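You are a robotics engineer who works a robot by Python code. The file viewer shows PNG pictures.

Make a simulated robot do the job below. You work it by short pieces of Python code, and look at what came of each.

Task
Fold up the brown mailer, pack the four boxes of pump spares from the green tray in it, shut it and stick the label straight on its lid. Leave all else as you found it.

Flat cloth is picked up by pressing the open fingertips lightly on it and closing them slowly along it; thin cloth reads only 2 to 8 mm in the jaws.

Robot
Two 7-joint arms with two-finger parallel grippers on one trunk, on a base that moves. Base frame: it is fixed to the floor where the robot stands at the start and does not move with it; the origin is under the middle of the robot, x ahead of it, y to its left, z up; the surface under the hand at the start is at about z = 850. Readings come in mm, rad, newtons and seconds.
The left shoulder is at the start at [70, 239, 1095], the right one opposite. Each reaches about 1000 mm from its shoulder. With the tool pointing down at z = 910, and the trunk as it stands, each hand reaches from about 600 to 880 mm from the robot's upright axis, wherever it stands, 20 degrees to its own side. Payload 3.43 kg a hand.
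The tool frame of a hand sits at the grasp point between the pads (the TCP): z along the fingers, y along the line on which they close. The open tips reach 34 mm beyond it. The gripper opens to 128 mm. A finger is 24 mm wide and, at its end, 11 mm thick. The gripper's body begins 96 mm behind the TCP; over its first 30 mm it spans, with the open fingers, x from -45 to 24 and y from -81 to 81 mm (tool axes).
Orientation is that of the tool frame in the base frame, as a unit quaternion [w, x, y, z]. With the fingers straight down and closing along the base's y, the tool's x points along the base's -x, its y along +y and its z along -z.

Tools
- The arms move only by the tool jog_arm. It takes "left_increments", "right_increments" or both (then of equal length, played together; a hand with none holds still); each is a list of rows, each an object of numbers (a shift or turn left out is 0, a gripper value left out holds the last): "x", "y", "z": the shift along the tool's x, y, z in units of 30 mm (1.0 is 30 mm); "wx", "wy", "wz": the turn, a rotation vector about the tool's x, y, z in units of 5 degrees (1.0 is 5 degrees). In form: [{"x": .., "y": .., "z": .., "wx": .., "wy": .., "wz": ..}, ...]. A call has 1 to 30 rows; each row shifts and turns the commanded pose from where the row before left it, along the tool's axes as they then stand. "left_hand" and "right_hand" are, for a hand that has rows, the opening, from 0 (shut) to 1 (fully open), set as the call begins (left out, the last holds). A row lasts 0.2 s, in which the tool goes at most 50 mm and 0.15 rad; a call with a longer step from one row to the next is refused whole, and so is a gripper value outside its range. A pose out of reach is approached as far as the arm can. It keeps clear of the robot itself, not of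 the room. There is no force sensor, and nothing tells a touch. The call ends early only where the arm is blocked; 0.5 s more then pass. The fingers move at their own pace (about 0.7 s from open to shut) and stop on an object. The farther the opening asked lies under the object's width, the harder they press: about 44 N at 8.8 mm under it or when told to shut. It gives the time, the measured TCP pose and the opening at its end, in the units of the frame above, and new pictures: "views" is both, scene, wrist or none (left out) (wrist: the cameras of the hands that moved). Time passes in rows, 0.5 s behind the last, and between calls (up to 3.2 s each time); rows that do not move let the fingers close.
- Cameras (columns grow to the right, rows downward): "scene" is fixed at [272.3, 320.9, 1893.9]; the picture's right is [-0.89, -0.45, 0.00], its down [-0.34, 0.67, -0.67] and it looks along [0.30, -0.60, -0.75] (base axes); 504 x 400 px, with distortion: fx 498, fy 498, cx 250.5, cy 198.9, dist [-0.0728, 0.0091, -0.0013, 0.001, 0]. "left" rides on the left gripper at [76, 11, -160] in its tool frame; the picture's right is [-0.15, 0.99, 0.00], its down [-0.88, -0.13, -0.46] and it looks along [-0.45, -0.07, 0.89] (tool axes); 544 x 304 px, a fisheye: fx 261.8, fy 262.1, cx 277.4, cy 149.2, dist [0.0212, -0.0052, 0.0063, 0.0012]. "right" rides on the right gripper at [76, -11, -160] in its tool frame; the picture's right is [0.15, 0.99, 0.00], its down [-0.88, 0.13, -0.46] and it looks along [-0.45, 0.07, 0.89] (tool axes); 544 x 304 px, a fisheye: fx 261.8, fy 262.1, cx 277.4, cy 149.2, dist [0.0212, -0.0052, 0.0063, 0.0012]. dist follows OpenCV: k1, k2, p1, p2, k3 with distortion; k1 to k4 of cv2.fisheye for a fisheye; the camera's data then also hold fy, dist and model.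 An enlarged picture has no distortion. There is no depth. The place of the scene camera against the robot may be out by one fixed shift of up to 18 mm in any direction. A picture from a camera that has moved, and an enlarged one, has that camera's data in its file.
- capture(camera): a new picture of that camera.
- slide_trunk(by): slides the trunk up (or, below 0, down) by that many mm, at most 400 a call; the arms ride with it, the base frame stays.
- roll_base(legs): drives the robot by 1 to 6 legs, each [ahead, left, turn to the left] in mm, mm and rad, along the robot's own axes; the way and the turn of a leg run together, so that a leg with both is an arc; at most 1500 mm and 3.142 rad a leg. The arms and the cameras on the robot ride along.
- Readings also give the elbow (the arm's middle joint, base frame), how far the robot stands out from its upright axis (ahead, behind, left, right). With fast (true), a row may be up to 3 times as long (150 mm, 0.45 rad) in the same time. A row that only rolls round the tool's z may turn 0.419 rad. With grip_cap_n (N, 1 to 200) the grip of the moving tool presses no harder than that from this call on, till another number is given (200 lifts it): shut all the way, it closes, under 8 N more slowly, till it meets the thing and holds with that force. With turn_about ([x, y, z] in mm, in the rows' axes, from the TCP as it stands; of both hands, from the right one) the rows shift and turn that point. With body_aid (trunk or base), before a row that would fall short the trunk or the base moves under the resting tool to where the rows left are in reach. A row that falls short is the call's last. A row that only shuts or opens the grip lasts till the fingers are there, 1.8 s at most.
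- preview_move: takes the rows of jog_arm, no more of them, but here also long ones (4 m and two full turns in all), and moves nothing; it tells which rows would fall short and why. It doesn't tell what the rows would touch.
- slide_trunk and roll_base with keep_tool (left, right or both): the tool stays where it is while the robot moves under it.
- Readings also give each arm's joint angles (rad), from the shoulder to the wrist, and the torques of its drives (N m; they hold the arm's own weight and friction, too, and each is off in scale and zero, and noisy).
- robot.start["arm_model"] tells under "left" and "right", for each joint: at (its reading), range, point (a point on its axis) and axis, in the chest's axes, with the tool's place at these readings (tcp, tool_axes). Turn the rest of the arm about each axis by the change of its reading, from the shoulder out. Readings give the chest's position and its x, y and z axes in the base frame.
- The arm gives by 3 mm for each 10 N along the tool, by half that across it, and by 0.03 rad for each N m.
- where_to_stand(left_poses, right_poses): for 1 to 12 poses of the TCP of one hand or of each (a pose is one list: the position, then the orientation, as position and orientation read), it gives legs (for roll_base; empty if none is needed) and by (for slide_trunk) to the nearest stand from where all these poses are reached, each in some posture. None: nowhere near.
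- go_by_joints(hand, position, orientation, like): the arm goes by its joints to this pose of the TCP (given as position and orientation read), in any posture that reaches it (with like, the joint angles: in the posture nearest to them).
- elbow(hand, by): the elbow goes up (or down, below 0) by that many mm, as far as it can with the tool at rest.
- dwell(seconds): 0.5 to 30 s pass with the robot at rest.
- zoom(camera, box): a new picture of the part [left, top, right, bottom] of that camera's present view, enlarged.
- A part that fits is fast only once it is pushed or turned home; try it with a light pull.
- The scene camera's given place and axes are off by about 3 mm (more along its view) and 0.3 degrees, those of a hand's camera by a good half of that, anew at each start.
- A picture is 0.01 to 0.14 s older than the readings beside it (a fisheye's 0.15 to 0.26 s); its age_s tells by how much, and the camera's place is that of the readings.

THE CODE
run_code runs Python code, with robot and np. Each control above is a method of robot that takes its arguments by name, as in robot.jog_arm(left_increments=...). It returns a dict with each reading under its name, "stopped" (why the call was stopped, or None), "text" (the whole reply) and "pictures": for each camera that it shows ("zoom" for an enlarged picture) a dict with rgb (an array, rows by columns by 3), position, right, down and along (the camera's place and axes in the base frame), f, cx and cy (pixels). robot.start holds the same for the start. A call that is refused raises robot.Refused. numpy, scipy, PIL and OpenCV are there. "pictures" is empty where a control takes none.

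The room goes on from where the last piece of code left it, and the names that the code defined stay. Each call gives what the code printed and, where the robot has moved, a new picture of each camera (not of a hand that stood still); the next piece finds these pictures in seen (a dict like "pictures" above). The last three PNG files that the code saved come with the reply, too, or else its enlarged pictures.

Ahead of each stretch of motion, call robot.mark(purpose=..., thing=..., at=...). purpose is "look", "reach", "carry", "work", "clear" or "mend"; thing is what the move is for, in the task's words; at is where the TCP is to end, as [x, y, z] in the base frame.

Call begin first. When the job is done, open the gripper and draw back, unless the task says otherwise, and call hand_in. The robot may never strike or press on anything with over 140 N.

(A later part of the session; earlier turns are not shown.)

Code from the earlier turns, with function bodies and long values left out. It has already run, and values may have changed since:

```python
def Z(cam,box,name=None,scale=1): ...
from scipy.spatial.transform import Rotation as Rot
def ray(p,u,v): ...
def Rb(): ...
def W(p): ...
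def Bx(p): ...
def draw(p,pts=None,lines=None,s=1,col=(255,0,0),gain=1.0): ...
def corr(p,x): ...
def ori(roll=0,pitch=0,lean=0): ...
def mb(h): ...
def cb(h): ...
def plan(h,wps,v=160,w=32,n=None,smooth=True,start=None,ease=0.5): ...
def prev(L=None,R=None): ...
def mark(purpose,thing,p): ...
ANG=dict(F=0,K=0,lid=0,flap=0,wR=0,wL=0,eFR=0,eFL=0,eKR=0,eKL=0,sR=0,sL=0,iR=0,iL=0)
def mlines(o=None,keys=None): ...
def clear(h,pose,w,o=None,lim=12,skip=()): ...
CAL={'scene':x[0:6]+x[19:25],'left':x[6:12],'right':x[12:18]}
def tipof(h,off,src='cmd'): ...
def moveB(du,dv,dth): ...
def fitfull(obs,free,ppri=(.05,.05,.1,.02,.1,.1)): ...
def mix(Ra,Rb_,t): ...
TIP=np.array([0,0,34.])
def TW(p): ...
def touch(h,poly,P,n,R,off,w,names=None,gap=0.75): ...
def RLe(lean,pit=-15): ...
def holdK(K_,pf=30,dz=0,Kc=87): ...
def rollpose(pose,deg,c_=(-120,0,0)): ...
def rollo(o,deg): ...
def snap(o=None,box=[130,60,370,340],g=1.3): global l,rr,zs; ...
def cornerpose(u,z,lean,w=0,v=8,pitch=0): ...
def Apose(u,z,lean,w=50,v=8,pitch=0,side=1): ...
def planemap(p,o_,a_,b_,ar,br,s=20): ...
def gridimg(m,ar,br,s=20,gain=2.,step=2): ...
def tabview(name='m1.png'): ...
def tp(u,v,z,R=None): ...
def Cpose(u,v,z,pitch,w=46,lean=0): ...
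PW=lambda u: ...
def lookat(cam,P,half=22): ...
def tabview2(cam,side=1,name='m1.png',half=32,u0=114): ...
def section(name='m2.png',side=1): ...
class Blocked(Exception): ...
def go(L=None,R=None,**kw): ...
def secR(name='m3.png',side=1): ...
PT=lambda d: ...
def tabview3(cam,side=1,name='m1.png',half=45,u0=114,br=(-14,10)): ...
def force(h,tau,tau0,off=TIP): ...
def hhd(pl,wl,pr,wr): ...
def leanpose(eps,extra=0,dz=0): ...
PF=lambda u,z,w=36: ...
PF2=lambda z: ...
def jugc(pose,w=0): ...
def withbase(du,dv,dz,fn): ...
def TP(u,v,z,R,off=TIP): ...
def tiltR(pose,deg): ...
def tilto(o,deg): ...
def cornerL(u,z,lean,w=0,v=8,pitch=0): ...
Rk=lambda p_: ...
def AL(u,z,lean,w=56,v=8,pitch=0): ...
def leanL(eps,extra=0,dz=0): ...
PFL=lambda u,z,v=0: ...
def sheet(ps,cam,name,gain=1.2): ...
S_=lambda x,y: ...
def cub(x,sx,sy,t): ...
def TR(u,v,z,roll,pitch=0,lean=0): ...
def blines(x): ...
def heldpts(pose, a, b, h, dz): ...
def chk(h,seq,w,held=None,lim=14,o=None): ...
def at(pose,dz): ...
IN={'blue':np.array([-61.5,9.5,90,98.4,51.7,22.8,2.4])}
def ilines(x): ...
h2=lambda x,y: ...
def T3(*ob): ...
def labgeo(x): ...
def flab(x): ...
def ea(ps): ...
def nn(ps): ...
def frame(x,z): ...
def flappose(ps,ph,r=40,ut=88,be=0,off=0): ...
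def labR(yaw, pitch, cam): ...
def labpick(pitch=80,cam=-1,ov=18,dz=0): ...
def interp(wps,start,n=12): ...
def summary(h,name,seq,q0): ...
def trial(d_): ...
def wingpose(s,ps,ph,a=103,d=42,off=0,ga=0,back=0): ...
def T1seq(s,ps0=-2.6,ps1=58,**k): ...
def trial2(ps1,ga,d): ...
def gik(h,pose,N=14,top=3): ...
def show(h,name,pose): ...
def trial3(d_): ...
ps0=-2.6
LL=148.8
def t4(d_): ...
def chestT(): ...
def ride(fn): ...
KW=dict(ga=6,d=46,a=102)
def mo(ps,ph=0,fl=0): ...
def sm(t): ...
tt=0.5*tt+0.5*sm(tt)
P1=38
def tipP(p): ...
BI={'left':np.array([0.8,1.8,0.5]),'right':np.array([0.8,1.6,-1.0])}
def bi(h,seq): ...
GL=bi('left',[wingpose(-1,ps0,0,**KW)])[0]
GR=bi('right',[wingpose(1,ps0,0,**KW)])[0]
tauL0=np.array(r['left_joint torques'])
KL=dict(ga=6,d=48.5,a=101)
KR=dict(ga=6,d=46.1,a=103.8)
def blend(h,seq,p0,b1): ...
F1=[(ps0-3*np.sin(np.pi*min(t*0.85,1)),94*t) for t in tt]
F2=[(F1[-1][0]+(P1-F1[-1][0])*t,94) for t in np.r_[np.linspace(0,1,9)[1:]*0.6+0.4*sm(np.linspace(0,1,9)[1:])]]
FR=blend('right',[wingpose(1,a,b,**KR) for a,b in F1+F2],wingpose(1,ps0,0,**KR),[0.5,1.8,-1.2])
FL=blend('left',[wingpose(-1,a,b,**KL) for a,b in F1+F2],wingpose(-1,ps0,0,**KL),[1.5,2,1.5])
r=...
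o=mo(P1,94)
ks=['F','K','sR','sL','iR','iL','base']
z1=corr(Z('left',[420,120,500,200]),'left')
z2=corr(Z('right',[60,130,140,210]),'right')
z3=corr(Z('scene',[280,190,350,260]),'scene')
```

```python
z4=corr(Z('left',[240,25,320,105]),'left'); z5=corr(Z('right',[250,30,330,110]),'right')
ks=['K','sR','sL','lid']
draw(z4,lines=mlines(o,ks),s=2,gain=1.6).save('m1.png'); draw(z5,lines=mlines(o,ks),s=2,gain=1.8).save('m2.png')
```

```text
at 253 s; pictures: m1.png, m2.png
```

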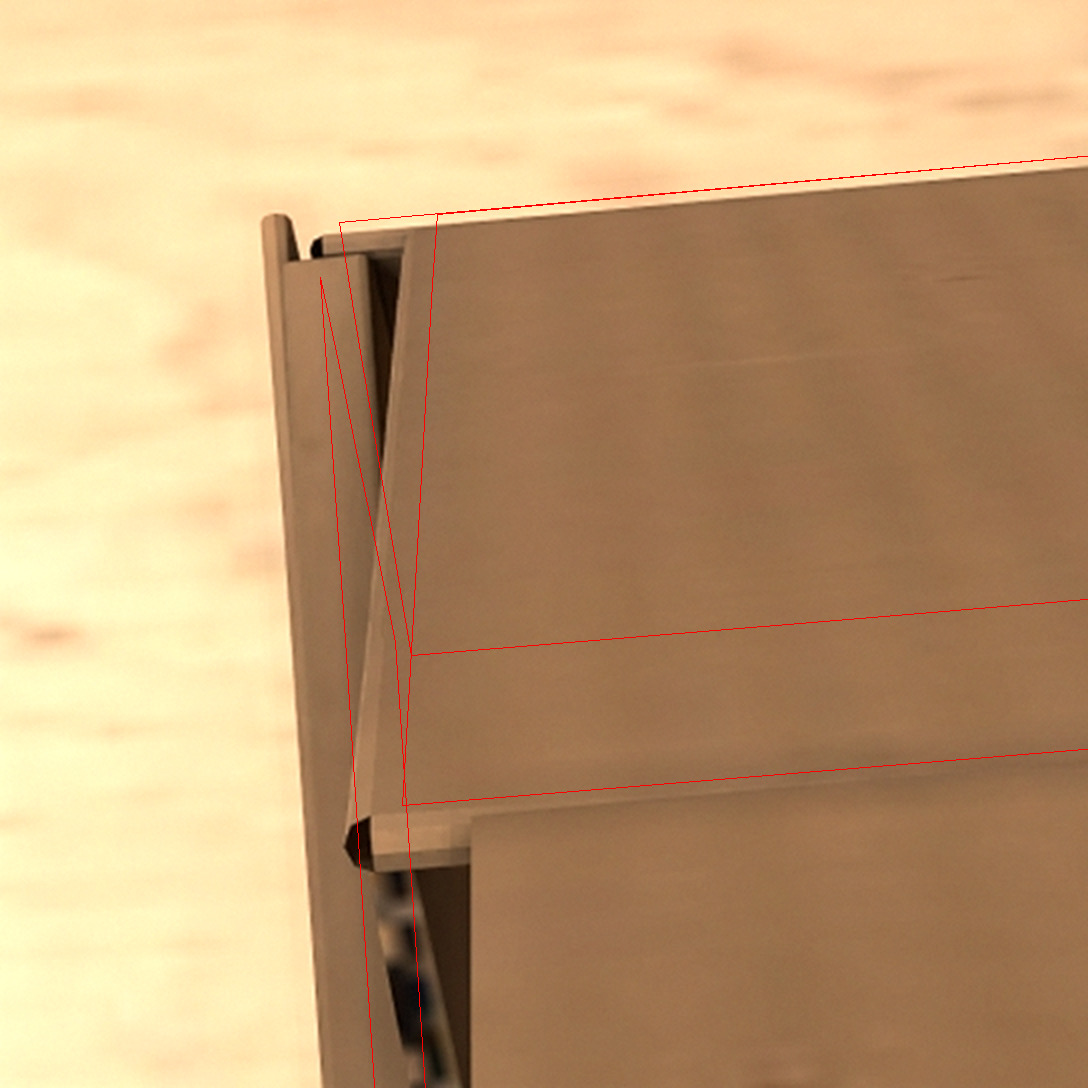

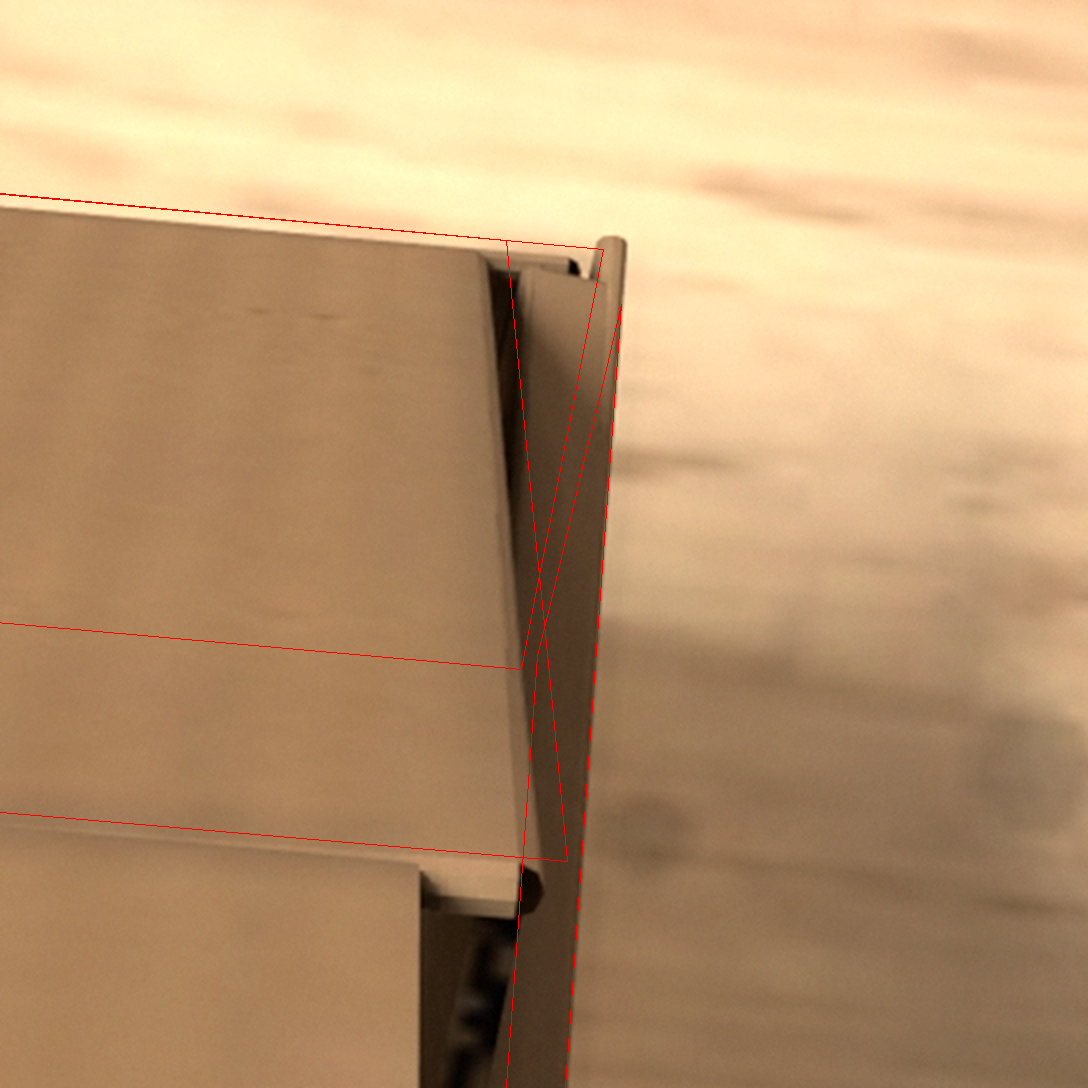

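```python
ANG.update(lid=P1+5.4,wR=94,wL=94)
obs=[(z1,'F',2,h2(672,628)),(z1,'sR',1,h2(706,581)),(z1,'F',(2,3),h2(10,673)),(z2,'F',3,h2(375,567)),(z2,'sL',1,h2(341,519)),(z2,'F',(2,3),h2(1080,617)),
(z3,'F',2,h2(763,224)),(z3,'F',(2,3),h2(150,634)),(z3,'F',(0,1),h2(250,727)),(z3,'F',(0,1),h2(700,412)),
(z4,'sL',2,h2(276,221)),(z4,'K',3,h2(320,246)),(z4,'lid',3,h2(372,843)),(z5,'sR',2,h2(612,243)),(z5,'K',2,h2(571,267)),(z5,'lid',2,h2(520,890))]
x,g=fitfull(obs,['F','K','lid'],ppri=(.02,.02,.05,.05,.1,.1))
print(g['K'][2],g['K'][3],g['lid'][2],g['lid'][3],g['F'][2],g['F'][3])
```

```text
{'F': 84.8, 'K': 90.3, 'lid': 37.9, 'du': -2.1, 'dv': 7.3, 'yaw': 0.2, 'tilt': 0.1, 'roll': -0.1, 'dz': -3.2} res [ 0.9  0.1 -0.5  0.3  0.3 -0.9 -0.1  0.6  0.2 -0.1 -1.5  0.7  0.3  0.2 -0.7  1.8 -0.2 -0.1  0.3  0.1  0.3 -1.2 -0.9  0.5 -0.3  0.3 -0.3]
[115.8  83.8  74.4] [-119.9   83.    74.7] [107.9  -7.9 191.2] [-111.2   -8.6  191.4] [116.3 -75.5  74. ] [-119.3  -76.4   74.2]
at 253 s; pictures: none, as the robot has not moved
```

```python
x,g=fitfull(obs,['F','K','lid'],ppri=(.02,.02,.05,2,2,3))
print(g['K'][2],g['K'][3],g['lid'][2],g['lid'][3],g['F'][2],g['F'][3])
for nm,ob in(('scene',[o_ for o_ in obs if o_[0] is z3]),('left',[o_ for o_ in obs if o_[0] is z1 or o_[0] is z4]),('right',[o_ for o_ in obs if o_[0] is z2 or o_[0] is z5])):
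    print(nm); fitfull(ob,['F','K','lid'] if nm!='scene' else ['F'],ppri=(.02,.02,.3,5,5,5))
print(Bx(z1['position']),Bx(z2['position']))
```

```text
{'F': 85.3, 'K': 90.9, 'lid': 36.1, 'du': -2.1, 'dv': 8.0, 'yaw': 0.2, 'tilt': -1.0, 'roll': -0.1, 'dz': -0.3} res [ 1.1  0.2 -0.2  1.4  0.3 -1.1 -0.1  0.3  1.1 -0.1 -1.5  0.7  0.2  0.9 -0.1  1.5 -1.1 -0.3  0.3 -0.2  0.3 -0.9 -1.7  0.7 -0.2  0.5 -0.2]
[115.8  82.3  77.3] [-119.9   81.5   77.5] [107.9  -8.9 194.4] [-111.2   -9.7  194.6] [116.3 -75.6  74.1] [-119.3  -76.4   74.3]
scene
{'F': 84.6, 'du': -2.4, 'dv': 6.1, 'yaw': 0.2, 'tilt': 0.0, 'roll': -0.0, 'dz': 0.0} res [-0.2 -0.3  0.3  0.4 -0.4]
left
{'F': 85.3, 'K': 90.9, 'lid': 36.7, 'du': -3.6, 'dv': 7.3, 'yaw': 0.3, 'tilt': -0.3, 'roll': -0.2, 'dz': -0.1} res [ 1.7 -0.2  0.4  0.9  0.2  0.  -1.4 -1.7  0.1 -1.   0.1]
right
{'F': 85.3, 'K': 91.1, 'lid': 36.5, 'du': -0.7, 'dv': 7.0, 'yaw': 0.1, 'tilt': -0.3, 'roll': 0.2, 'dz': -0.2} res [-1.8 -0.2 -0.4  1.   0.1  0.3 -1.6  1.8  0.1  0.8  0.1]
[-102.2  -55.8  332. ] [ 98.8 -53.4 334.3]
at 253 s; pictures: none, as the robot has not moved
```

```python
moveB(-2.2,6.8,0.2); ANG.update(K=90.7,F=85.0,lid=37.3,wR=90,wL=90); HG=np.array([0,75.5,77.6]); P1=38.0
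for k in IN: IN[k][:2]+=0   # boxes ride with the mailer
w0=cb('right'); w1=(w0[0]-32*w0[1][:,2]+[2,0,0],w0[1]); f0=flappose(P1,0,r=44,ut=126); f0=(f0[0]+[0,1.5,-1],f0[1])
print(tipP(w0),tipP(w1),tipP(f0))
ToA=plan('right',[w1,tp(134,-49,174,mix(w1[1],f0[1],.15)),tp(147,-50,203,mix(w1[1],f0[1],.5)),tp(141,-44,226,mix(w1[1],f0[1],.85)),f0],v=150,w=40)
print(len(ToA)); chk('right',ToA,16,lim=10,o=mo(P1,90)); print(min(hhd(cb('left'),2,b,16) for b in ToA))
if prev(None,ToA):
    mark('reach','tuck flap of the mailer',f0[0])
    r=go(None,[w0]+ToA,rw=15)
    snap(mo(P1,90),box=[170,90,380,300])
```

```text
box in table frame [123.1  10.6   0. ] 0.51
[109.  -22.  129.9] [111.2 -39.  157. ] [126.  -41.7 228.5]
17
0 [109. -30. 142.] [('wR', 'f+0', 7.1)] 
1 [113. -41. 161.] [('wR', 'f-0', 5.7)] 
(76.1, ('body', 'body'))
preview: every row is in reach
L tcp [-103.9  -46.   158.2] meas-cmd [-1.  -6.8  0.5] [-0.9  0.4  0.1] w 1.6 elb [-369. -146.  574.] q [ 1.8  0.1 -2.2  2.  -2.2  1.1  2.2]
R tcp [158.9 -46.1 232.7] meas-cmd [-1.1 -4.4  4.2] [ 0.9 -0.5  0.1] w 14.8 elb [ 470. -341.  391.] q [ 1.1  1.  -1.6  1.3  0.   1.2  0.4]
t 257.5 chest [-106.7 -635.6  503.4]
at 258 s; pictures: scene, right, m1.png, m2.png, m3.png
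```

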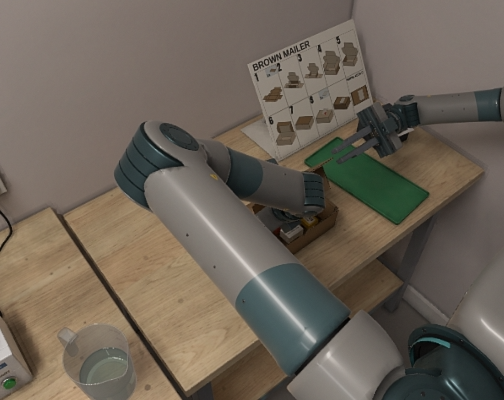

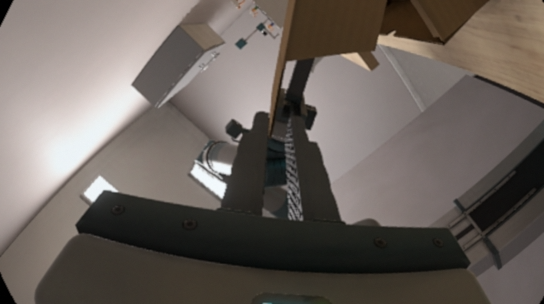

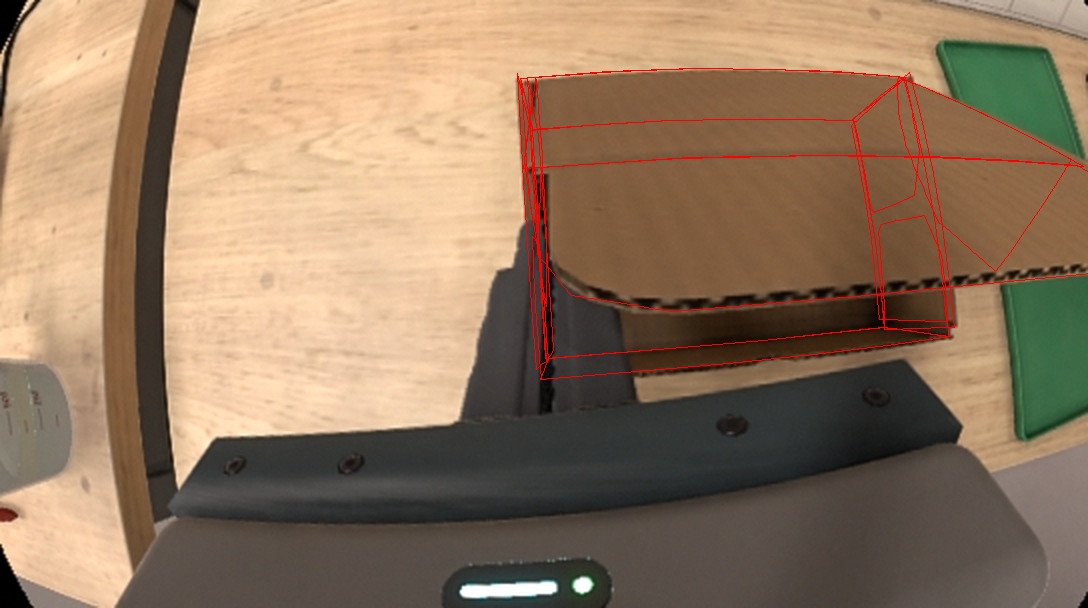

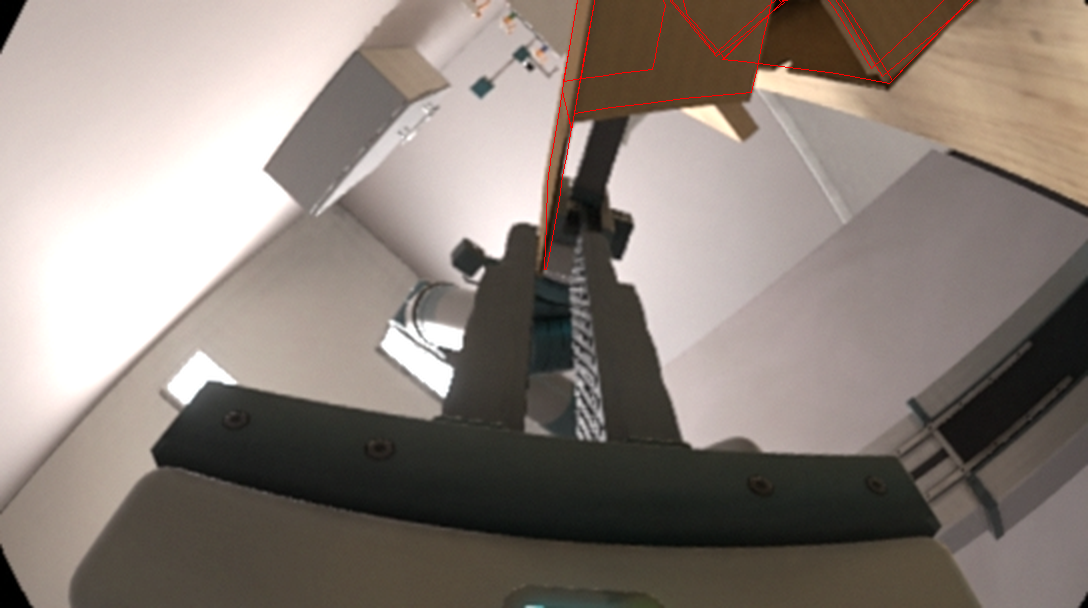

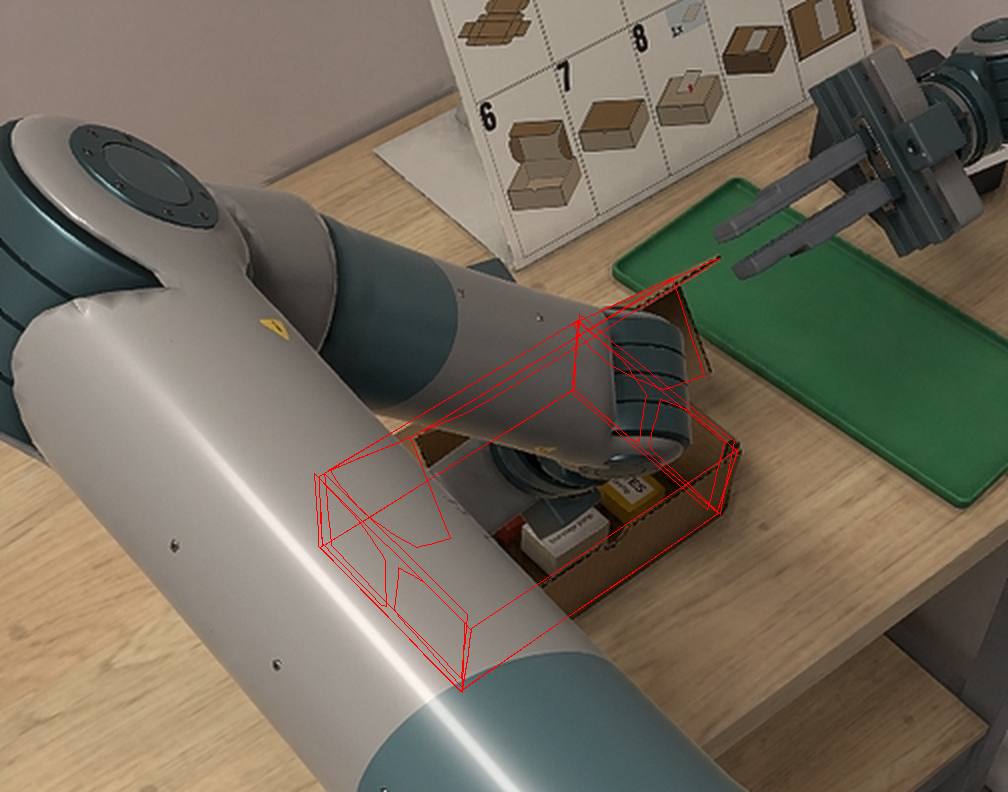

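```python
o=mo(P1,88)
z1=corr(Z('right',[225,15,355,145]),'right'); z2=corr(Z('right',[340,0,470,130]),'right'); z3=corr(Z('scene',[290,140,360,210]),'scene')
draw(z1,lines=mlines(o,['lid','flap','wR']),s=2,gain=1.8).save('m1.png'); draw(z2,lines=mlines(o,['F','sR','wR','iR']),s=2,gain=1.8).save('m2.png'); draw(z3,lines=mlines(o,['lid','flap','wR']),s=2,gain=1.6).save('m3.png')
t_=tipof('right',TIP,'m'); C_=HG+LL*ea(P1); print((t_-C_)@ea(P1),(t_-C_)@nn(P1),t_)
```

```text
48.12441625631252 0.573619636672315 [124.9 -46.2 232.4]
at 258 s; pictures: m1.png, m2.png, m3.png
```

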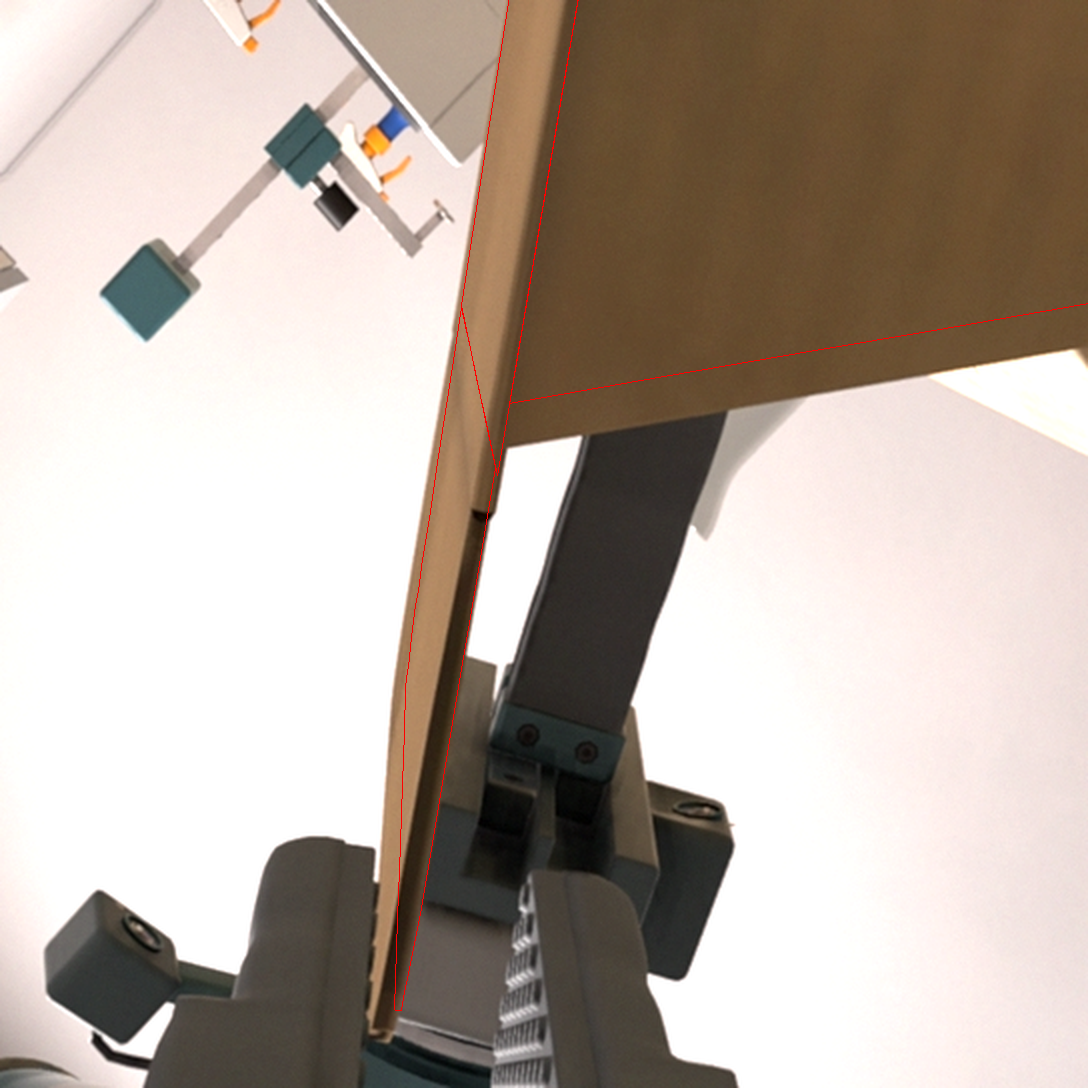

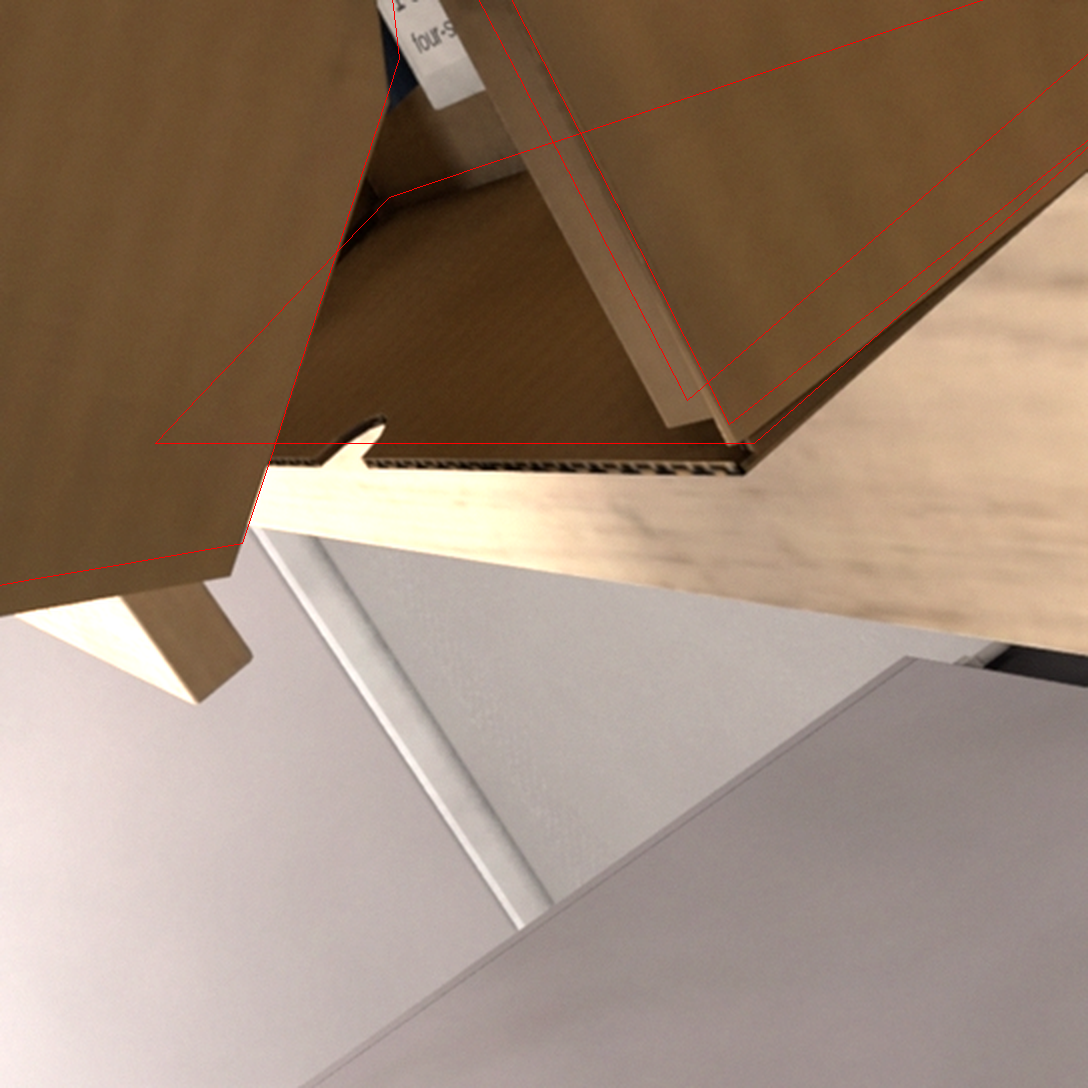

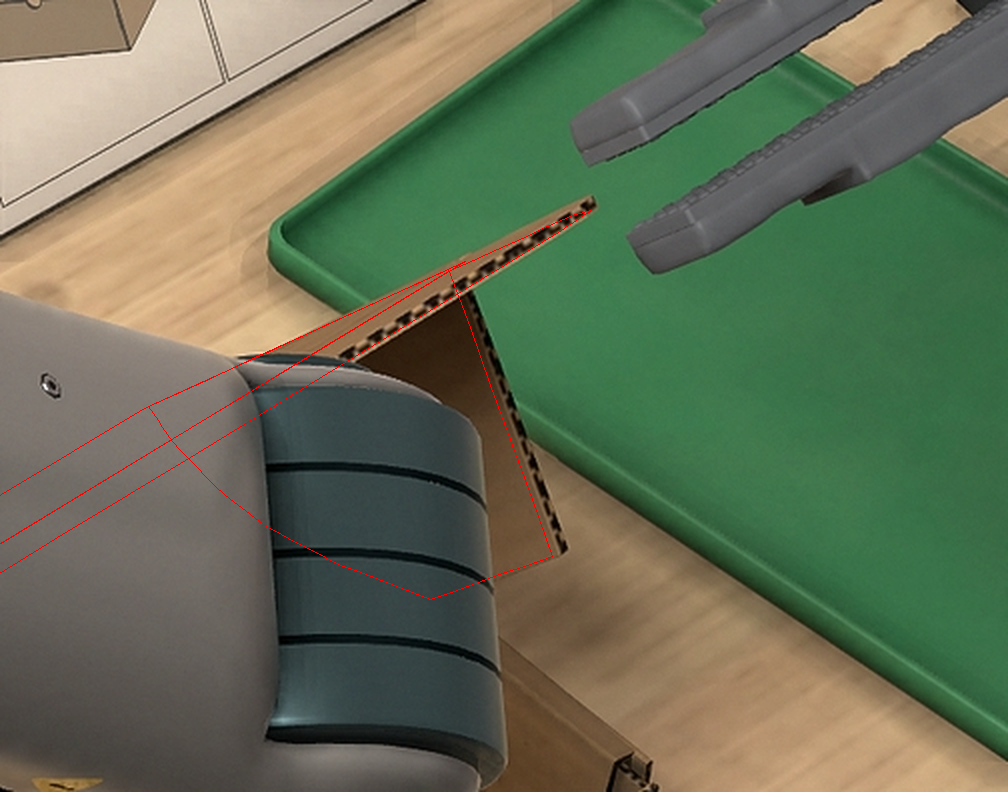

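```python
ANG.update(wR=88)
obsR=[(z1,'lid',2,h2(484,515)),(z1,'wR',7,h2(500,448)),(z2,'wR',6,h2(230,575)),(z2,'F',2,h2(743,467)),(z2,'F',(2,3),h2(290,464)),(z2,'sR',1,h2(733,443)),(z2,'iR',0,h2(672,426)),(z1,'flap',(4,5),h2(381,1030))]
obsS=[(z3,'wR',6,h2(563,551)),(z3,'wR',(6,7),h2(470,300)),(z3,'flap',(4,5),h2(345,358)),(z3,'F',2,h2(655,785))]
zl1=corr(Z('left',[420,120,500,200]),'left'); zl2=corr(Z('left',[240,25,320,105]),'left')
draw(zl1,lines=mlines(o,['F','sR','iR']),s=2,gain=1.6).save('m1.png'); draw(zl2,lines=mlines(o,['K','sL','lid']),s=2,gain=1.6).save('m2.png')
x,g=fitfull(obsR,['lid','wR','flap'],ppri=(.05,.05,.5,3,3,.1))
x,g=fitfull(obsS,['lid'],ppri=(.05,.05,.5,3,3,1))
def onu(p,x,y,u):
    c=Bx(p['position']); d=Rb().T@ray(p,*h2(x,y)); return c+d*(u-c[0])/d[0]
for u_ in(110,112,114):
    Cc=onu(z1,484,515,u_); print(u_,Cc,(t_-Cc)@ea(P1),(t_-Cc)@nn(P1))
print(Bx(z1['position']),mb('right')[0]+mb('right')[1]@np.array([76,-11,-160]))
```

```text
{'lid': 37.3, 'wR': 88.7, 'flap': -0.8, 'du': 0.5, 'dv': -1.8, 'yaw': 0.6, 'tilt': -0.3, 'roll': -0.1, 'dz': 4.0} res [ 0.  -0.1 -0.4 -0.6  0.2 -0.8  0.8  0.3 -0.1 -1.9  1.1  1.2 -0.1 -0. ]
{'lid': 36.7, 'du': 1.8, 'dv': -1.4, 'yaw': -0.0, 'tilt': -0.0, 'roll': -0.0, 'dz': -0.0} res [-0.1  0.1 -0.  -0.   0.1 -0.1]
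110 [110.  -17.8 198.3] 44.34904069235524 1.353573219028826
112 [112.  -17.5 198.1] 44.67312610081761 1.4648200757028673
114 [114.  -17.2 197.9] 44.997211509279985 1.576066932376912
[314.5  11.5 179.2] [319.2  10.5 181.7]
at 258 s; pictures: m1.png, m2.png
```

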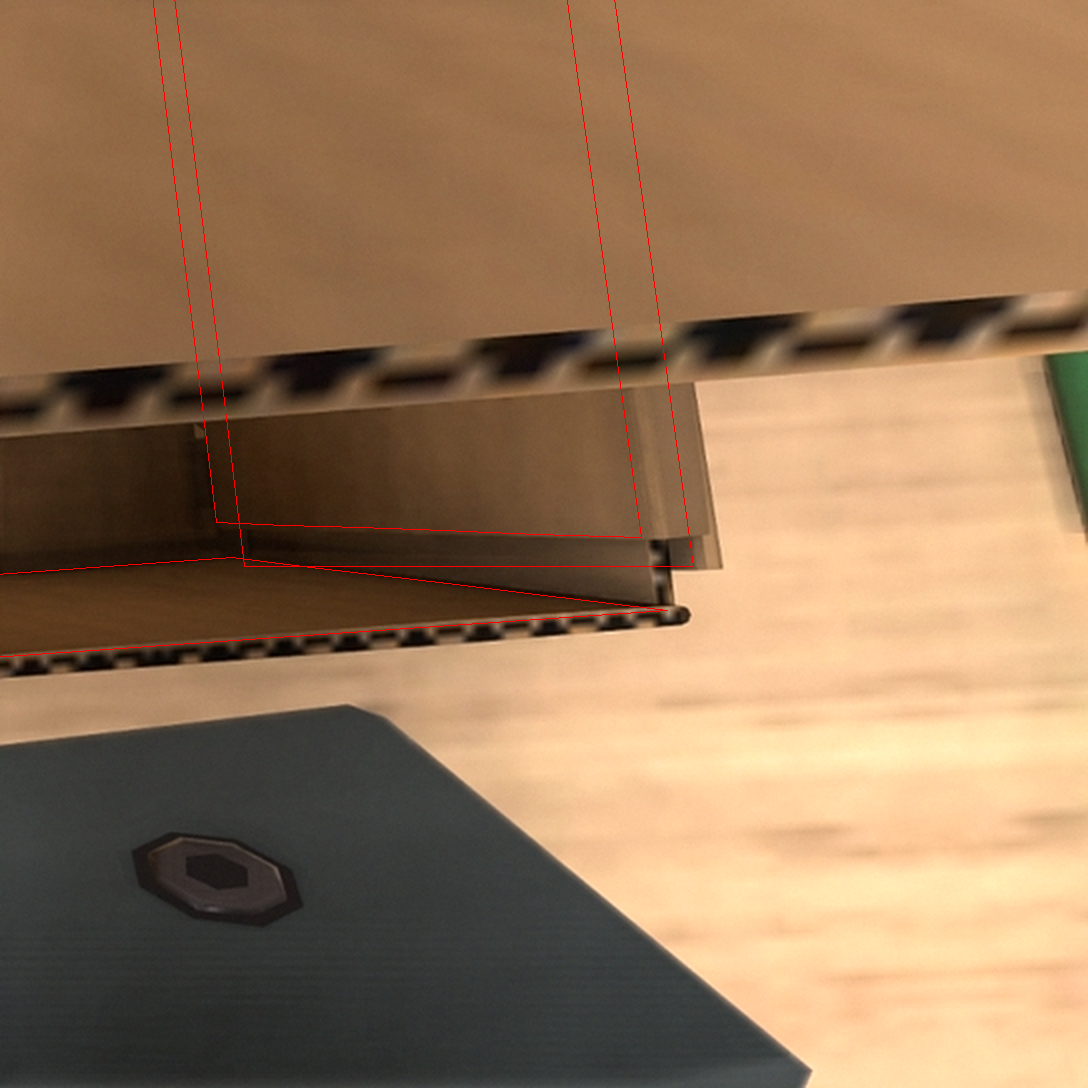

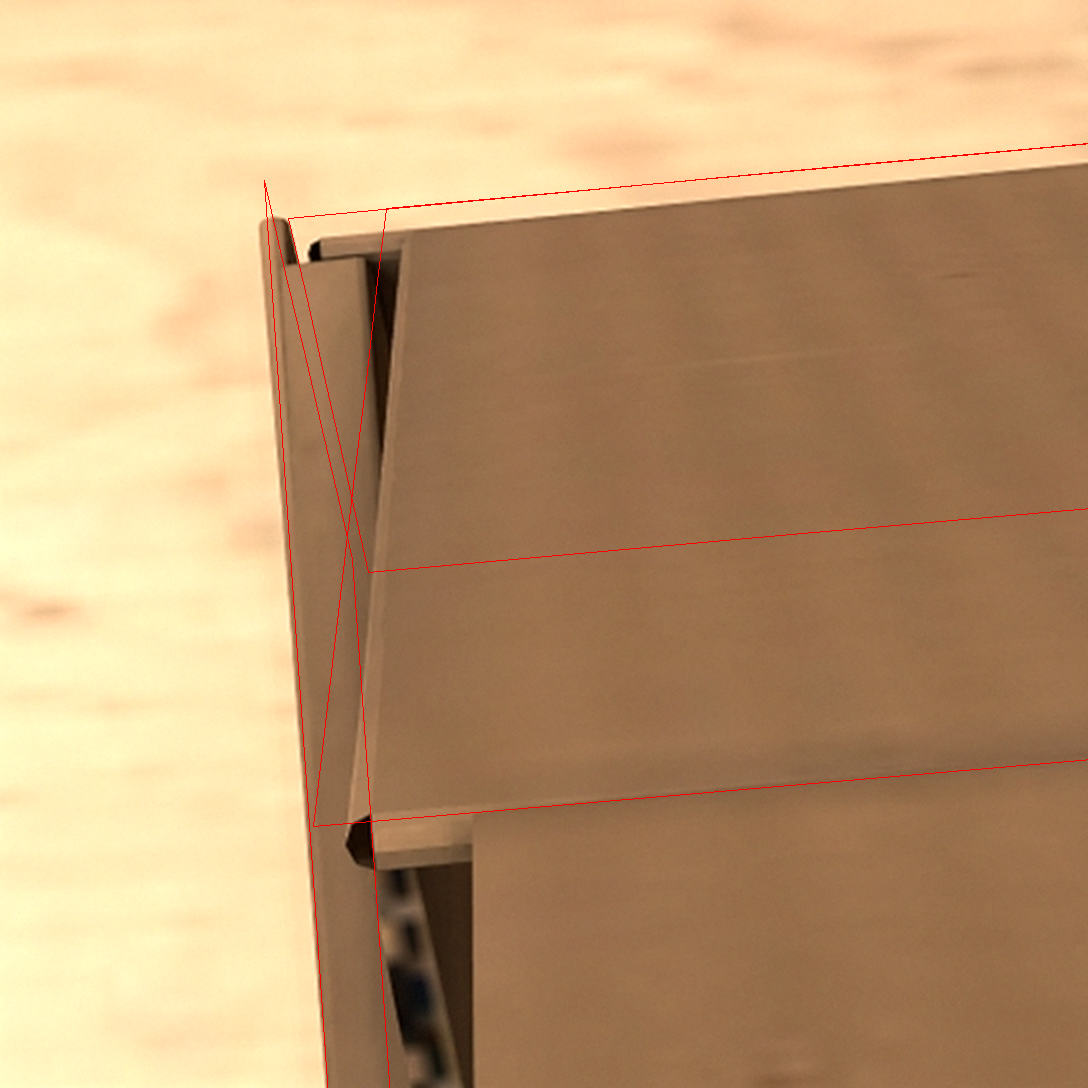

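```python
print(CAL)
def settled(h):
    raw=robot.capture(camera=h)['pictures'][h]; sg=1 if h=='left' else -1
    Ct=np.array([[-0.15*sg,0.99,0],[-0.88,-0.13*sg,-0.46],[-0.45,-0.07*sg,0.89]]).T
    if h in CT: Ct=CT[h]
    Rw=np.stack([raw['right'],raw['down'],raw['along']],1)@np.linalg.inv(Ct); U_,_,Vt=np.linalg.svd(Rw); Rw=U_@Vt
    pw=raw['position']-Rw@np.array([76,11*sg,-160.]); return Bx(pw),Rb().T@Rw
CT={}
p_,R_=settled('right'); print(p_,mb('right')[0],np.degrees(Rot.from_matrix(R_@mb('right')[1].T).as_rotvec()))
raw=robot.capture(camera='right')['pictures']['right']; print(Bx(raw['position']),mb('right')[0]+mb('right')[1]@np.array([76,-11,-160]))
pm,Rm=mb('right'); w_=14.8
fl=[[W(pm+Rm@np.array([x_,s*(w_/2+t),z_])) for x_,t,z_ in((12,0,-20),(12,0,34),(12,11,34),(12,11,4))] for s in(1,-1)]
z5=corr(Z('right',[240,95,320,175]),'right'); draw(z5,lines=fl,s=2,gain=2).save('m1.png')
rr=corr(raw,'right'); draw(rr,lines=mlines(o,['F','sR','wR','base'])+[[TW([-310,-195,0]),TW([100,-195,0]),TW([400,-195,0])]],s=2,gain=1.5).save('m2.png')
```

```text
{'scene': array([ 0.9, 11.8,  3.9,  0.2,  0. , -0.1]), 'left': array([ 0.1, -0. ,  1. , -0. , -0.1,  0.1]), 'right': array([-0.2, -3.4,  1.7,  0. , -0.1, -0. ])}
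[157.1 -46.1 232. ] [158.9 -46.1 232.7] [-0.2  0.1 -0.2]
[317.5   9.8 180.6] [319.2  10.5 181.7]
at 258 s; pictures: m1.png, m2.png
```

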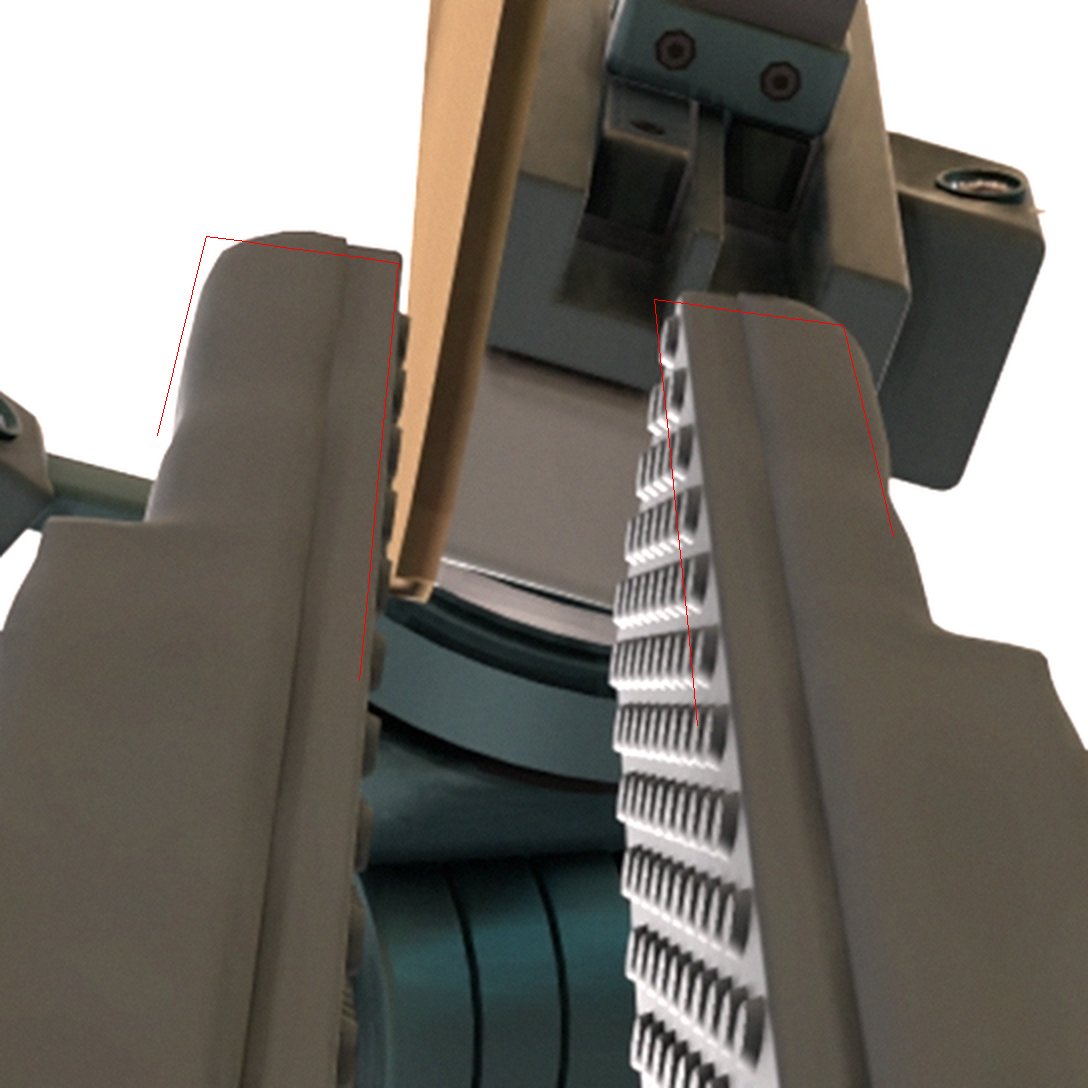

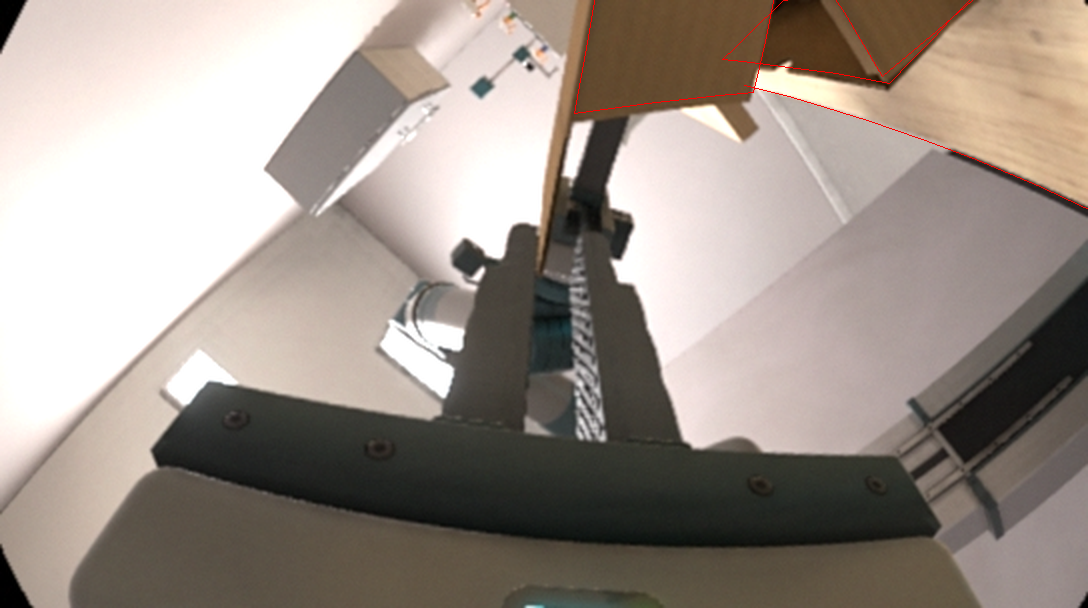

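```python
p,R=cb('right'); GA=(p+np.array([-35,0,0])-0.8*nn(P1),R)
mark('reach','tuck flap of the mailer',GA[0])
r=go(None,plan('right',[GA],n=4))
r=go(None,[GA],rw=0)
z1=corr(Z('right',[225,15,355,145]),'right'); draw(z1,lines=mlines(o,['lid','flap','wR']),s=2,gain=1.8).save('m1.png')
p_,R_=settled('right'); print(p_+R_@TIP,tipof('right',TIP,'m'))
```

```text
L tcp [-103.9  -46.   158.2] meas-cmd [-1.  -6.8  0.5] [-0.9  0.4  0.1] w 1.6 elb [-370. -146.  575.] q [ 1.8  0.1 -2.2  2.  -2.2  1.1  2.2]
R tcp [123.5 -45.6 231.3] meas-cmd [-1.5 -4.5  2.3] [ 0.8 -0.4  0.3] w 14.8 elb [ 464. -332.  391.] q [ 1.2  1.  -1.6  1.4  0.   1.1  0.4]
t 258.8 chest [-108.2 -636.2  501.8]
L tcp [-105.6  -44.6  159.2] meas-cmd [-2.7 -5.3  1.5] [-0.5  0.4 -0. ] w 1.6 elb [-370. -146.  575.] q [ 1.8  0.1 -2.2  2.  -2.2  1.1  2.2]
R tcp [123.9 -44.6 233.4] meas-cmd [-1.1 -3.6  4.4] [ 1.1 -0.5  0.2] w 1.5 elb [ 464. -332.  391.] q [ 1.1  1.  -1.6  1.4  0.   1.1  0.4]
t 259.4 chest [-108.2 -636.   501.8]
[ 88.7 -45.  232.8] [ 89.9 -44.7 233.1]
at 259 s; pictures: scene, right, m1.png
```

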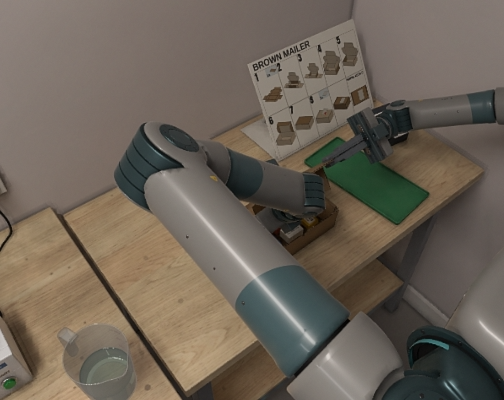

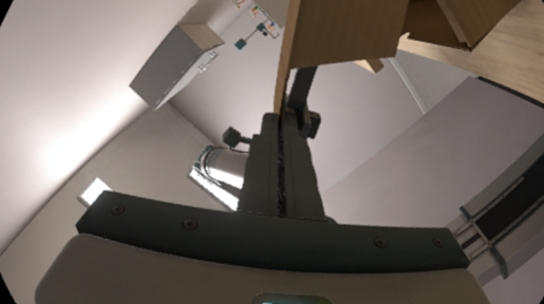

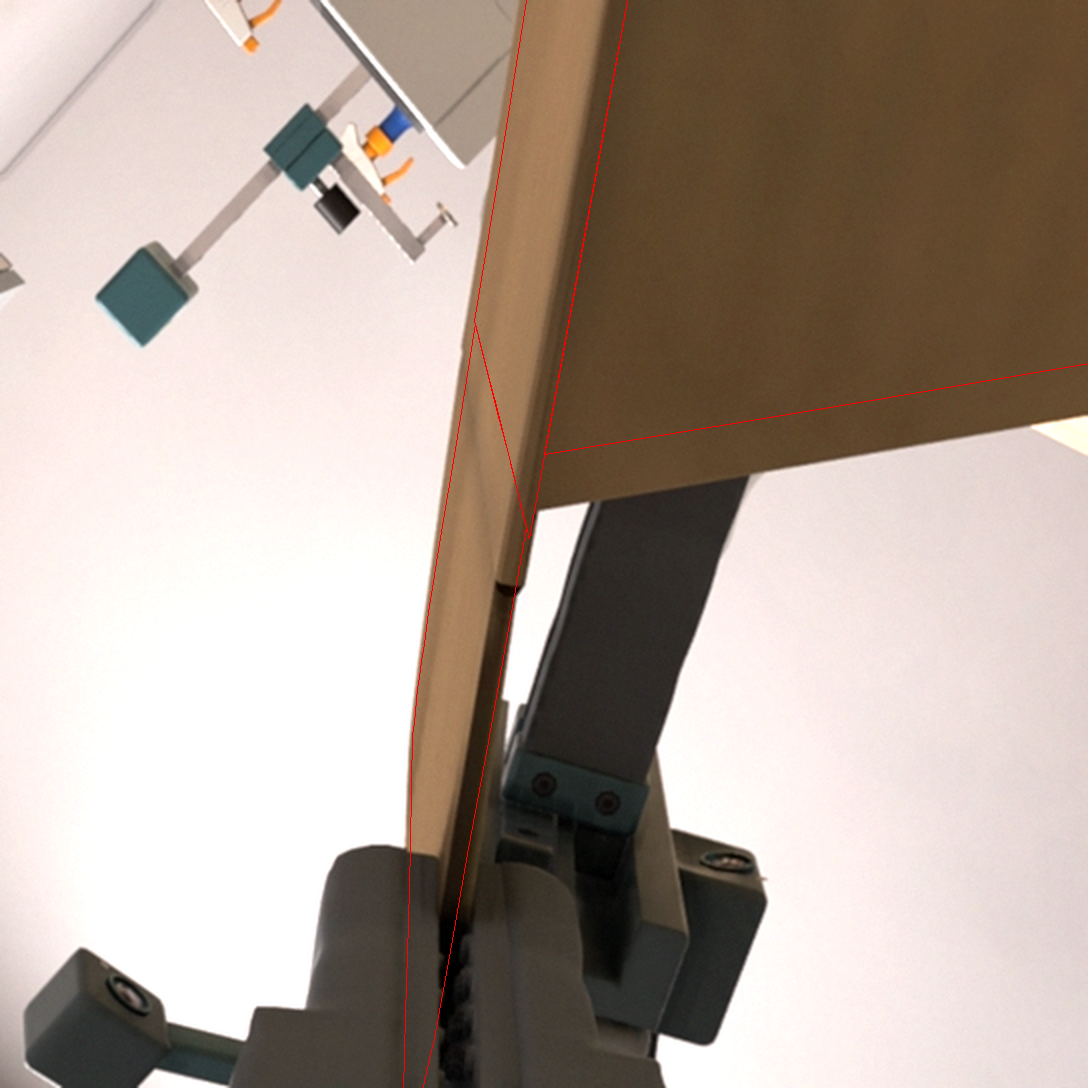

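```python
t_=p_+R_@TIP; fdir=-R_[:,0]
for u_ in(110,112): Cc=onu(z1,510,589,u_); print(Cc,'r',(t_-Cc)@fdir,'n',(t_-Cc)@R_[:,1],'theta',np.degrees(np.arctan2(-fdir[1],fdir[2])))
We=onu(z1,1085,417,113); W0=onu(z1,540,511,112.5); print('wing edge',[((q-Cc)@ea(38),(q-Cc)@nn(38)) for q in(W0,We)])
RF=44.3; UT=89.0
NA=17; ta=np.linspace(0,1,NA+1)[1:]; ta=0.65*ta+0.35*sm(ta)
PS2,PH2=57,97
AA=[(P1+(PS2-P1)*t,PH2*t) for t in ta]
FA=blend('right',[flappose(a,b,r=RF,ut=UT) for a,b in AA],flappose(P1,0,r=RF+3.5,ut=UT),[1.2,3.8,-2.6])
w0=cb('left'); w1=(w0[0]-32*w0[1][:,2]+[-2,0,0],w0[1]); RP=ori(75,0); PH=tp(-35,-17,156,RP)
L1=[w0]+plan('left',[w1,tp(-140,-49,176,mix(w1[1],RP,.06))],n=5)
L2=plan('left',[tp(-152,-45,205,mix(w1[1],RP,.25)),tp(-120,-25,212,mix(w1[1],RP,.55)),tp(-60,-17,185,mix(w1[1],RP,.88)),PH],start=L1[-1],n=NA+1)
LL_=L1+L2; RR_=[cb('right')]*len(L1)+FA+[FA[-1]]; an=[(P1,0)]*len(L1)+AA+[AA[-1]]
for i,(pl,pr,(a,b)) in enumerate(zip(LL_,RR_,an)):
    oo=mo(a,88,b); print(i,round(a),round(b),tipP(pl).round(),clear('left',pl,15,oo,12),clear('right',flappose(a,b,r=RF,ut=UT),2.4,oo,8,skip=('flap',)),hhd(pl,15,pr,2)[0])
prev(LL_,RR_)
```

```text
[110.  -17.9 198.7] r 43.70671819842895 n -0.29417391157644646 theta 38.809461856428534
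[112.  -17.5 198.5] r 44.111698665342786 n -0.15558199661883854 theta 38.809461856428534
wing edge [(np.float64(-6.815339582917905), np.float64(1.2803666093664154)), (np.float64(-21.41055115886421), np.float64(43.74961720269052))]
0 38 0 [-103.  -21.  129.] [('flap', 'body', 7.3), ('wL', 'f-0', -1.9)] [] 132.2
1 38 0 [-103.  -27.  137.] [('wL', 'f-0', -1.7)] [] 134.5
2 38 0 [-104.  -37.  153.] [('wL', 'f-0', 1.2)] [] 142.1
3 38 0 [-114.  -44.  167.] [('wL', 'f+0', 10.5)] [] 157.9
4 38 0 [-131.  -48.  174.] [] [] 177.4
5 38 0 [-140.  -49.  176.] [] [] 187.0
6 39 4 [-143.  -49.  182.] [] [] 193.9
7 40 9 [-148.  -48.  192.] [] [] 204.1
8 41 14 [-151.  -47.  201.] [] [] 212.8
9 42 20 [-152.  -45.  205.] [] [] 219.1
10 43 26 [-150.  -42.  208.] [] [] 218.2
11 44 32 [-145.  -38.  209.] [] [] 213.8
12 46 38 [-138.  -34.  211.] [] [] 208.4
13 47 45 [-130.  -29.  212.] [] [] 202.9
14 48 52 [-123.  -26.  212.] [] [] 197.7
15 49 59 [-115.  -24.  211.] [] [] 192.8
16 51 65 [-106.  -22.  209.] [] [] 186.6
17 52 71 [-96. -20. 205.] [] [] 179.1
18 53 77 [-85. -19. 200.] [] [] 170.8
19 54 83 [-74. -18. 194.] [] [] 162.1
20 55 88 [-63. -17. 187.] [] [('wR', 'f+0', 6.9)] 153.3
21 56 93 [-52. -17. 178.] [] [('wR', 'f+0', 4.2)] 143.1
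22 57 97 [-41. -17. 164.] [('lid', 'f+0', 10.8)] [('wR', 'f+0', 2.0)] 129.9
23 57 97 [-35. -17. 156.] [('lid', 'f+0', 4.8), ('flap', 'f+0', 11.0)] [('wR', 'f+0', 2.0)] 122.2
preview: every row is in reach
at 259 s; pictures: scene
```

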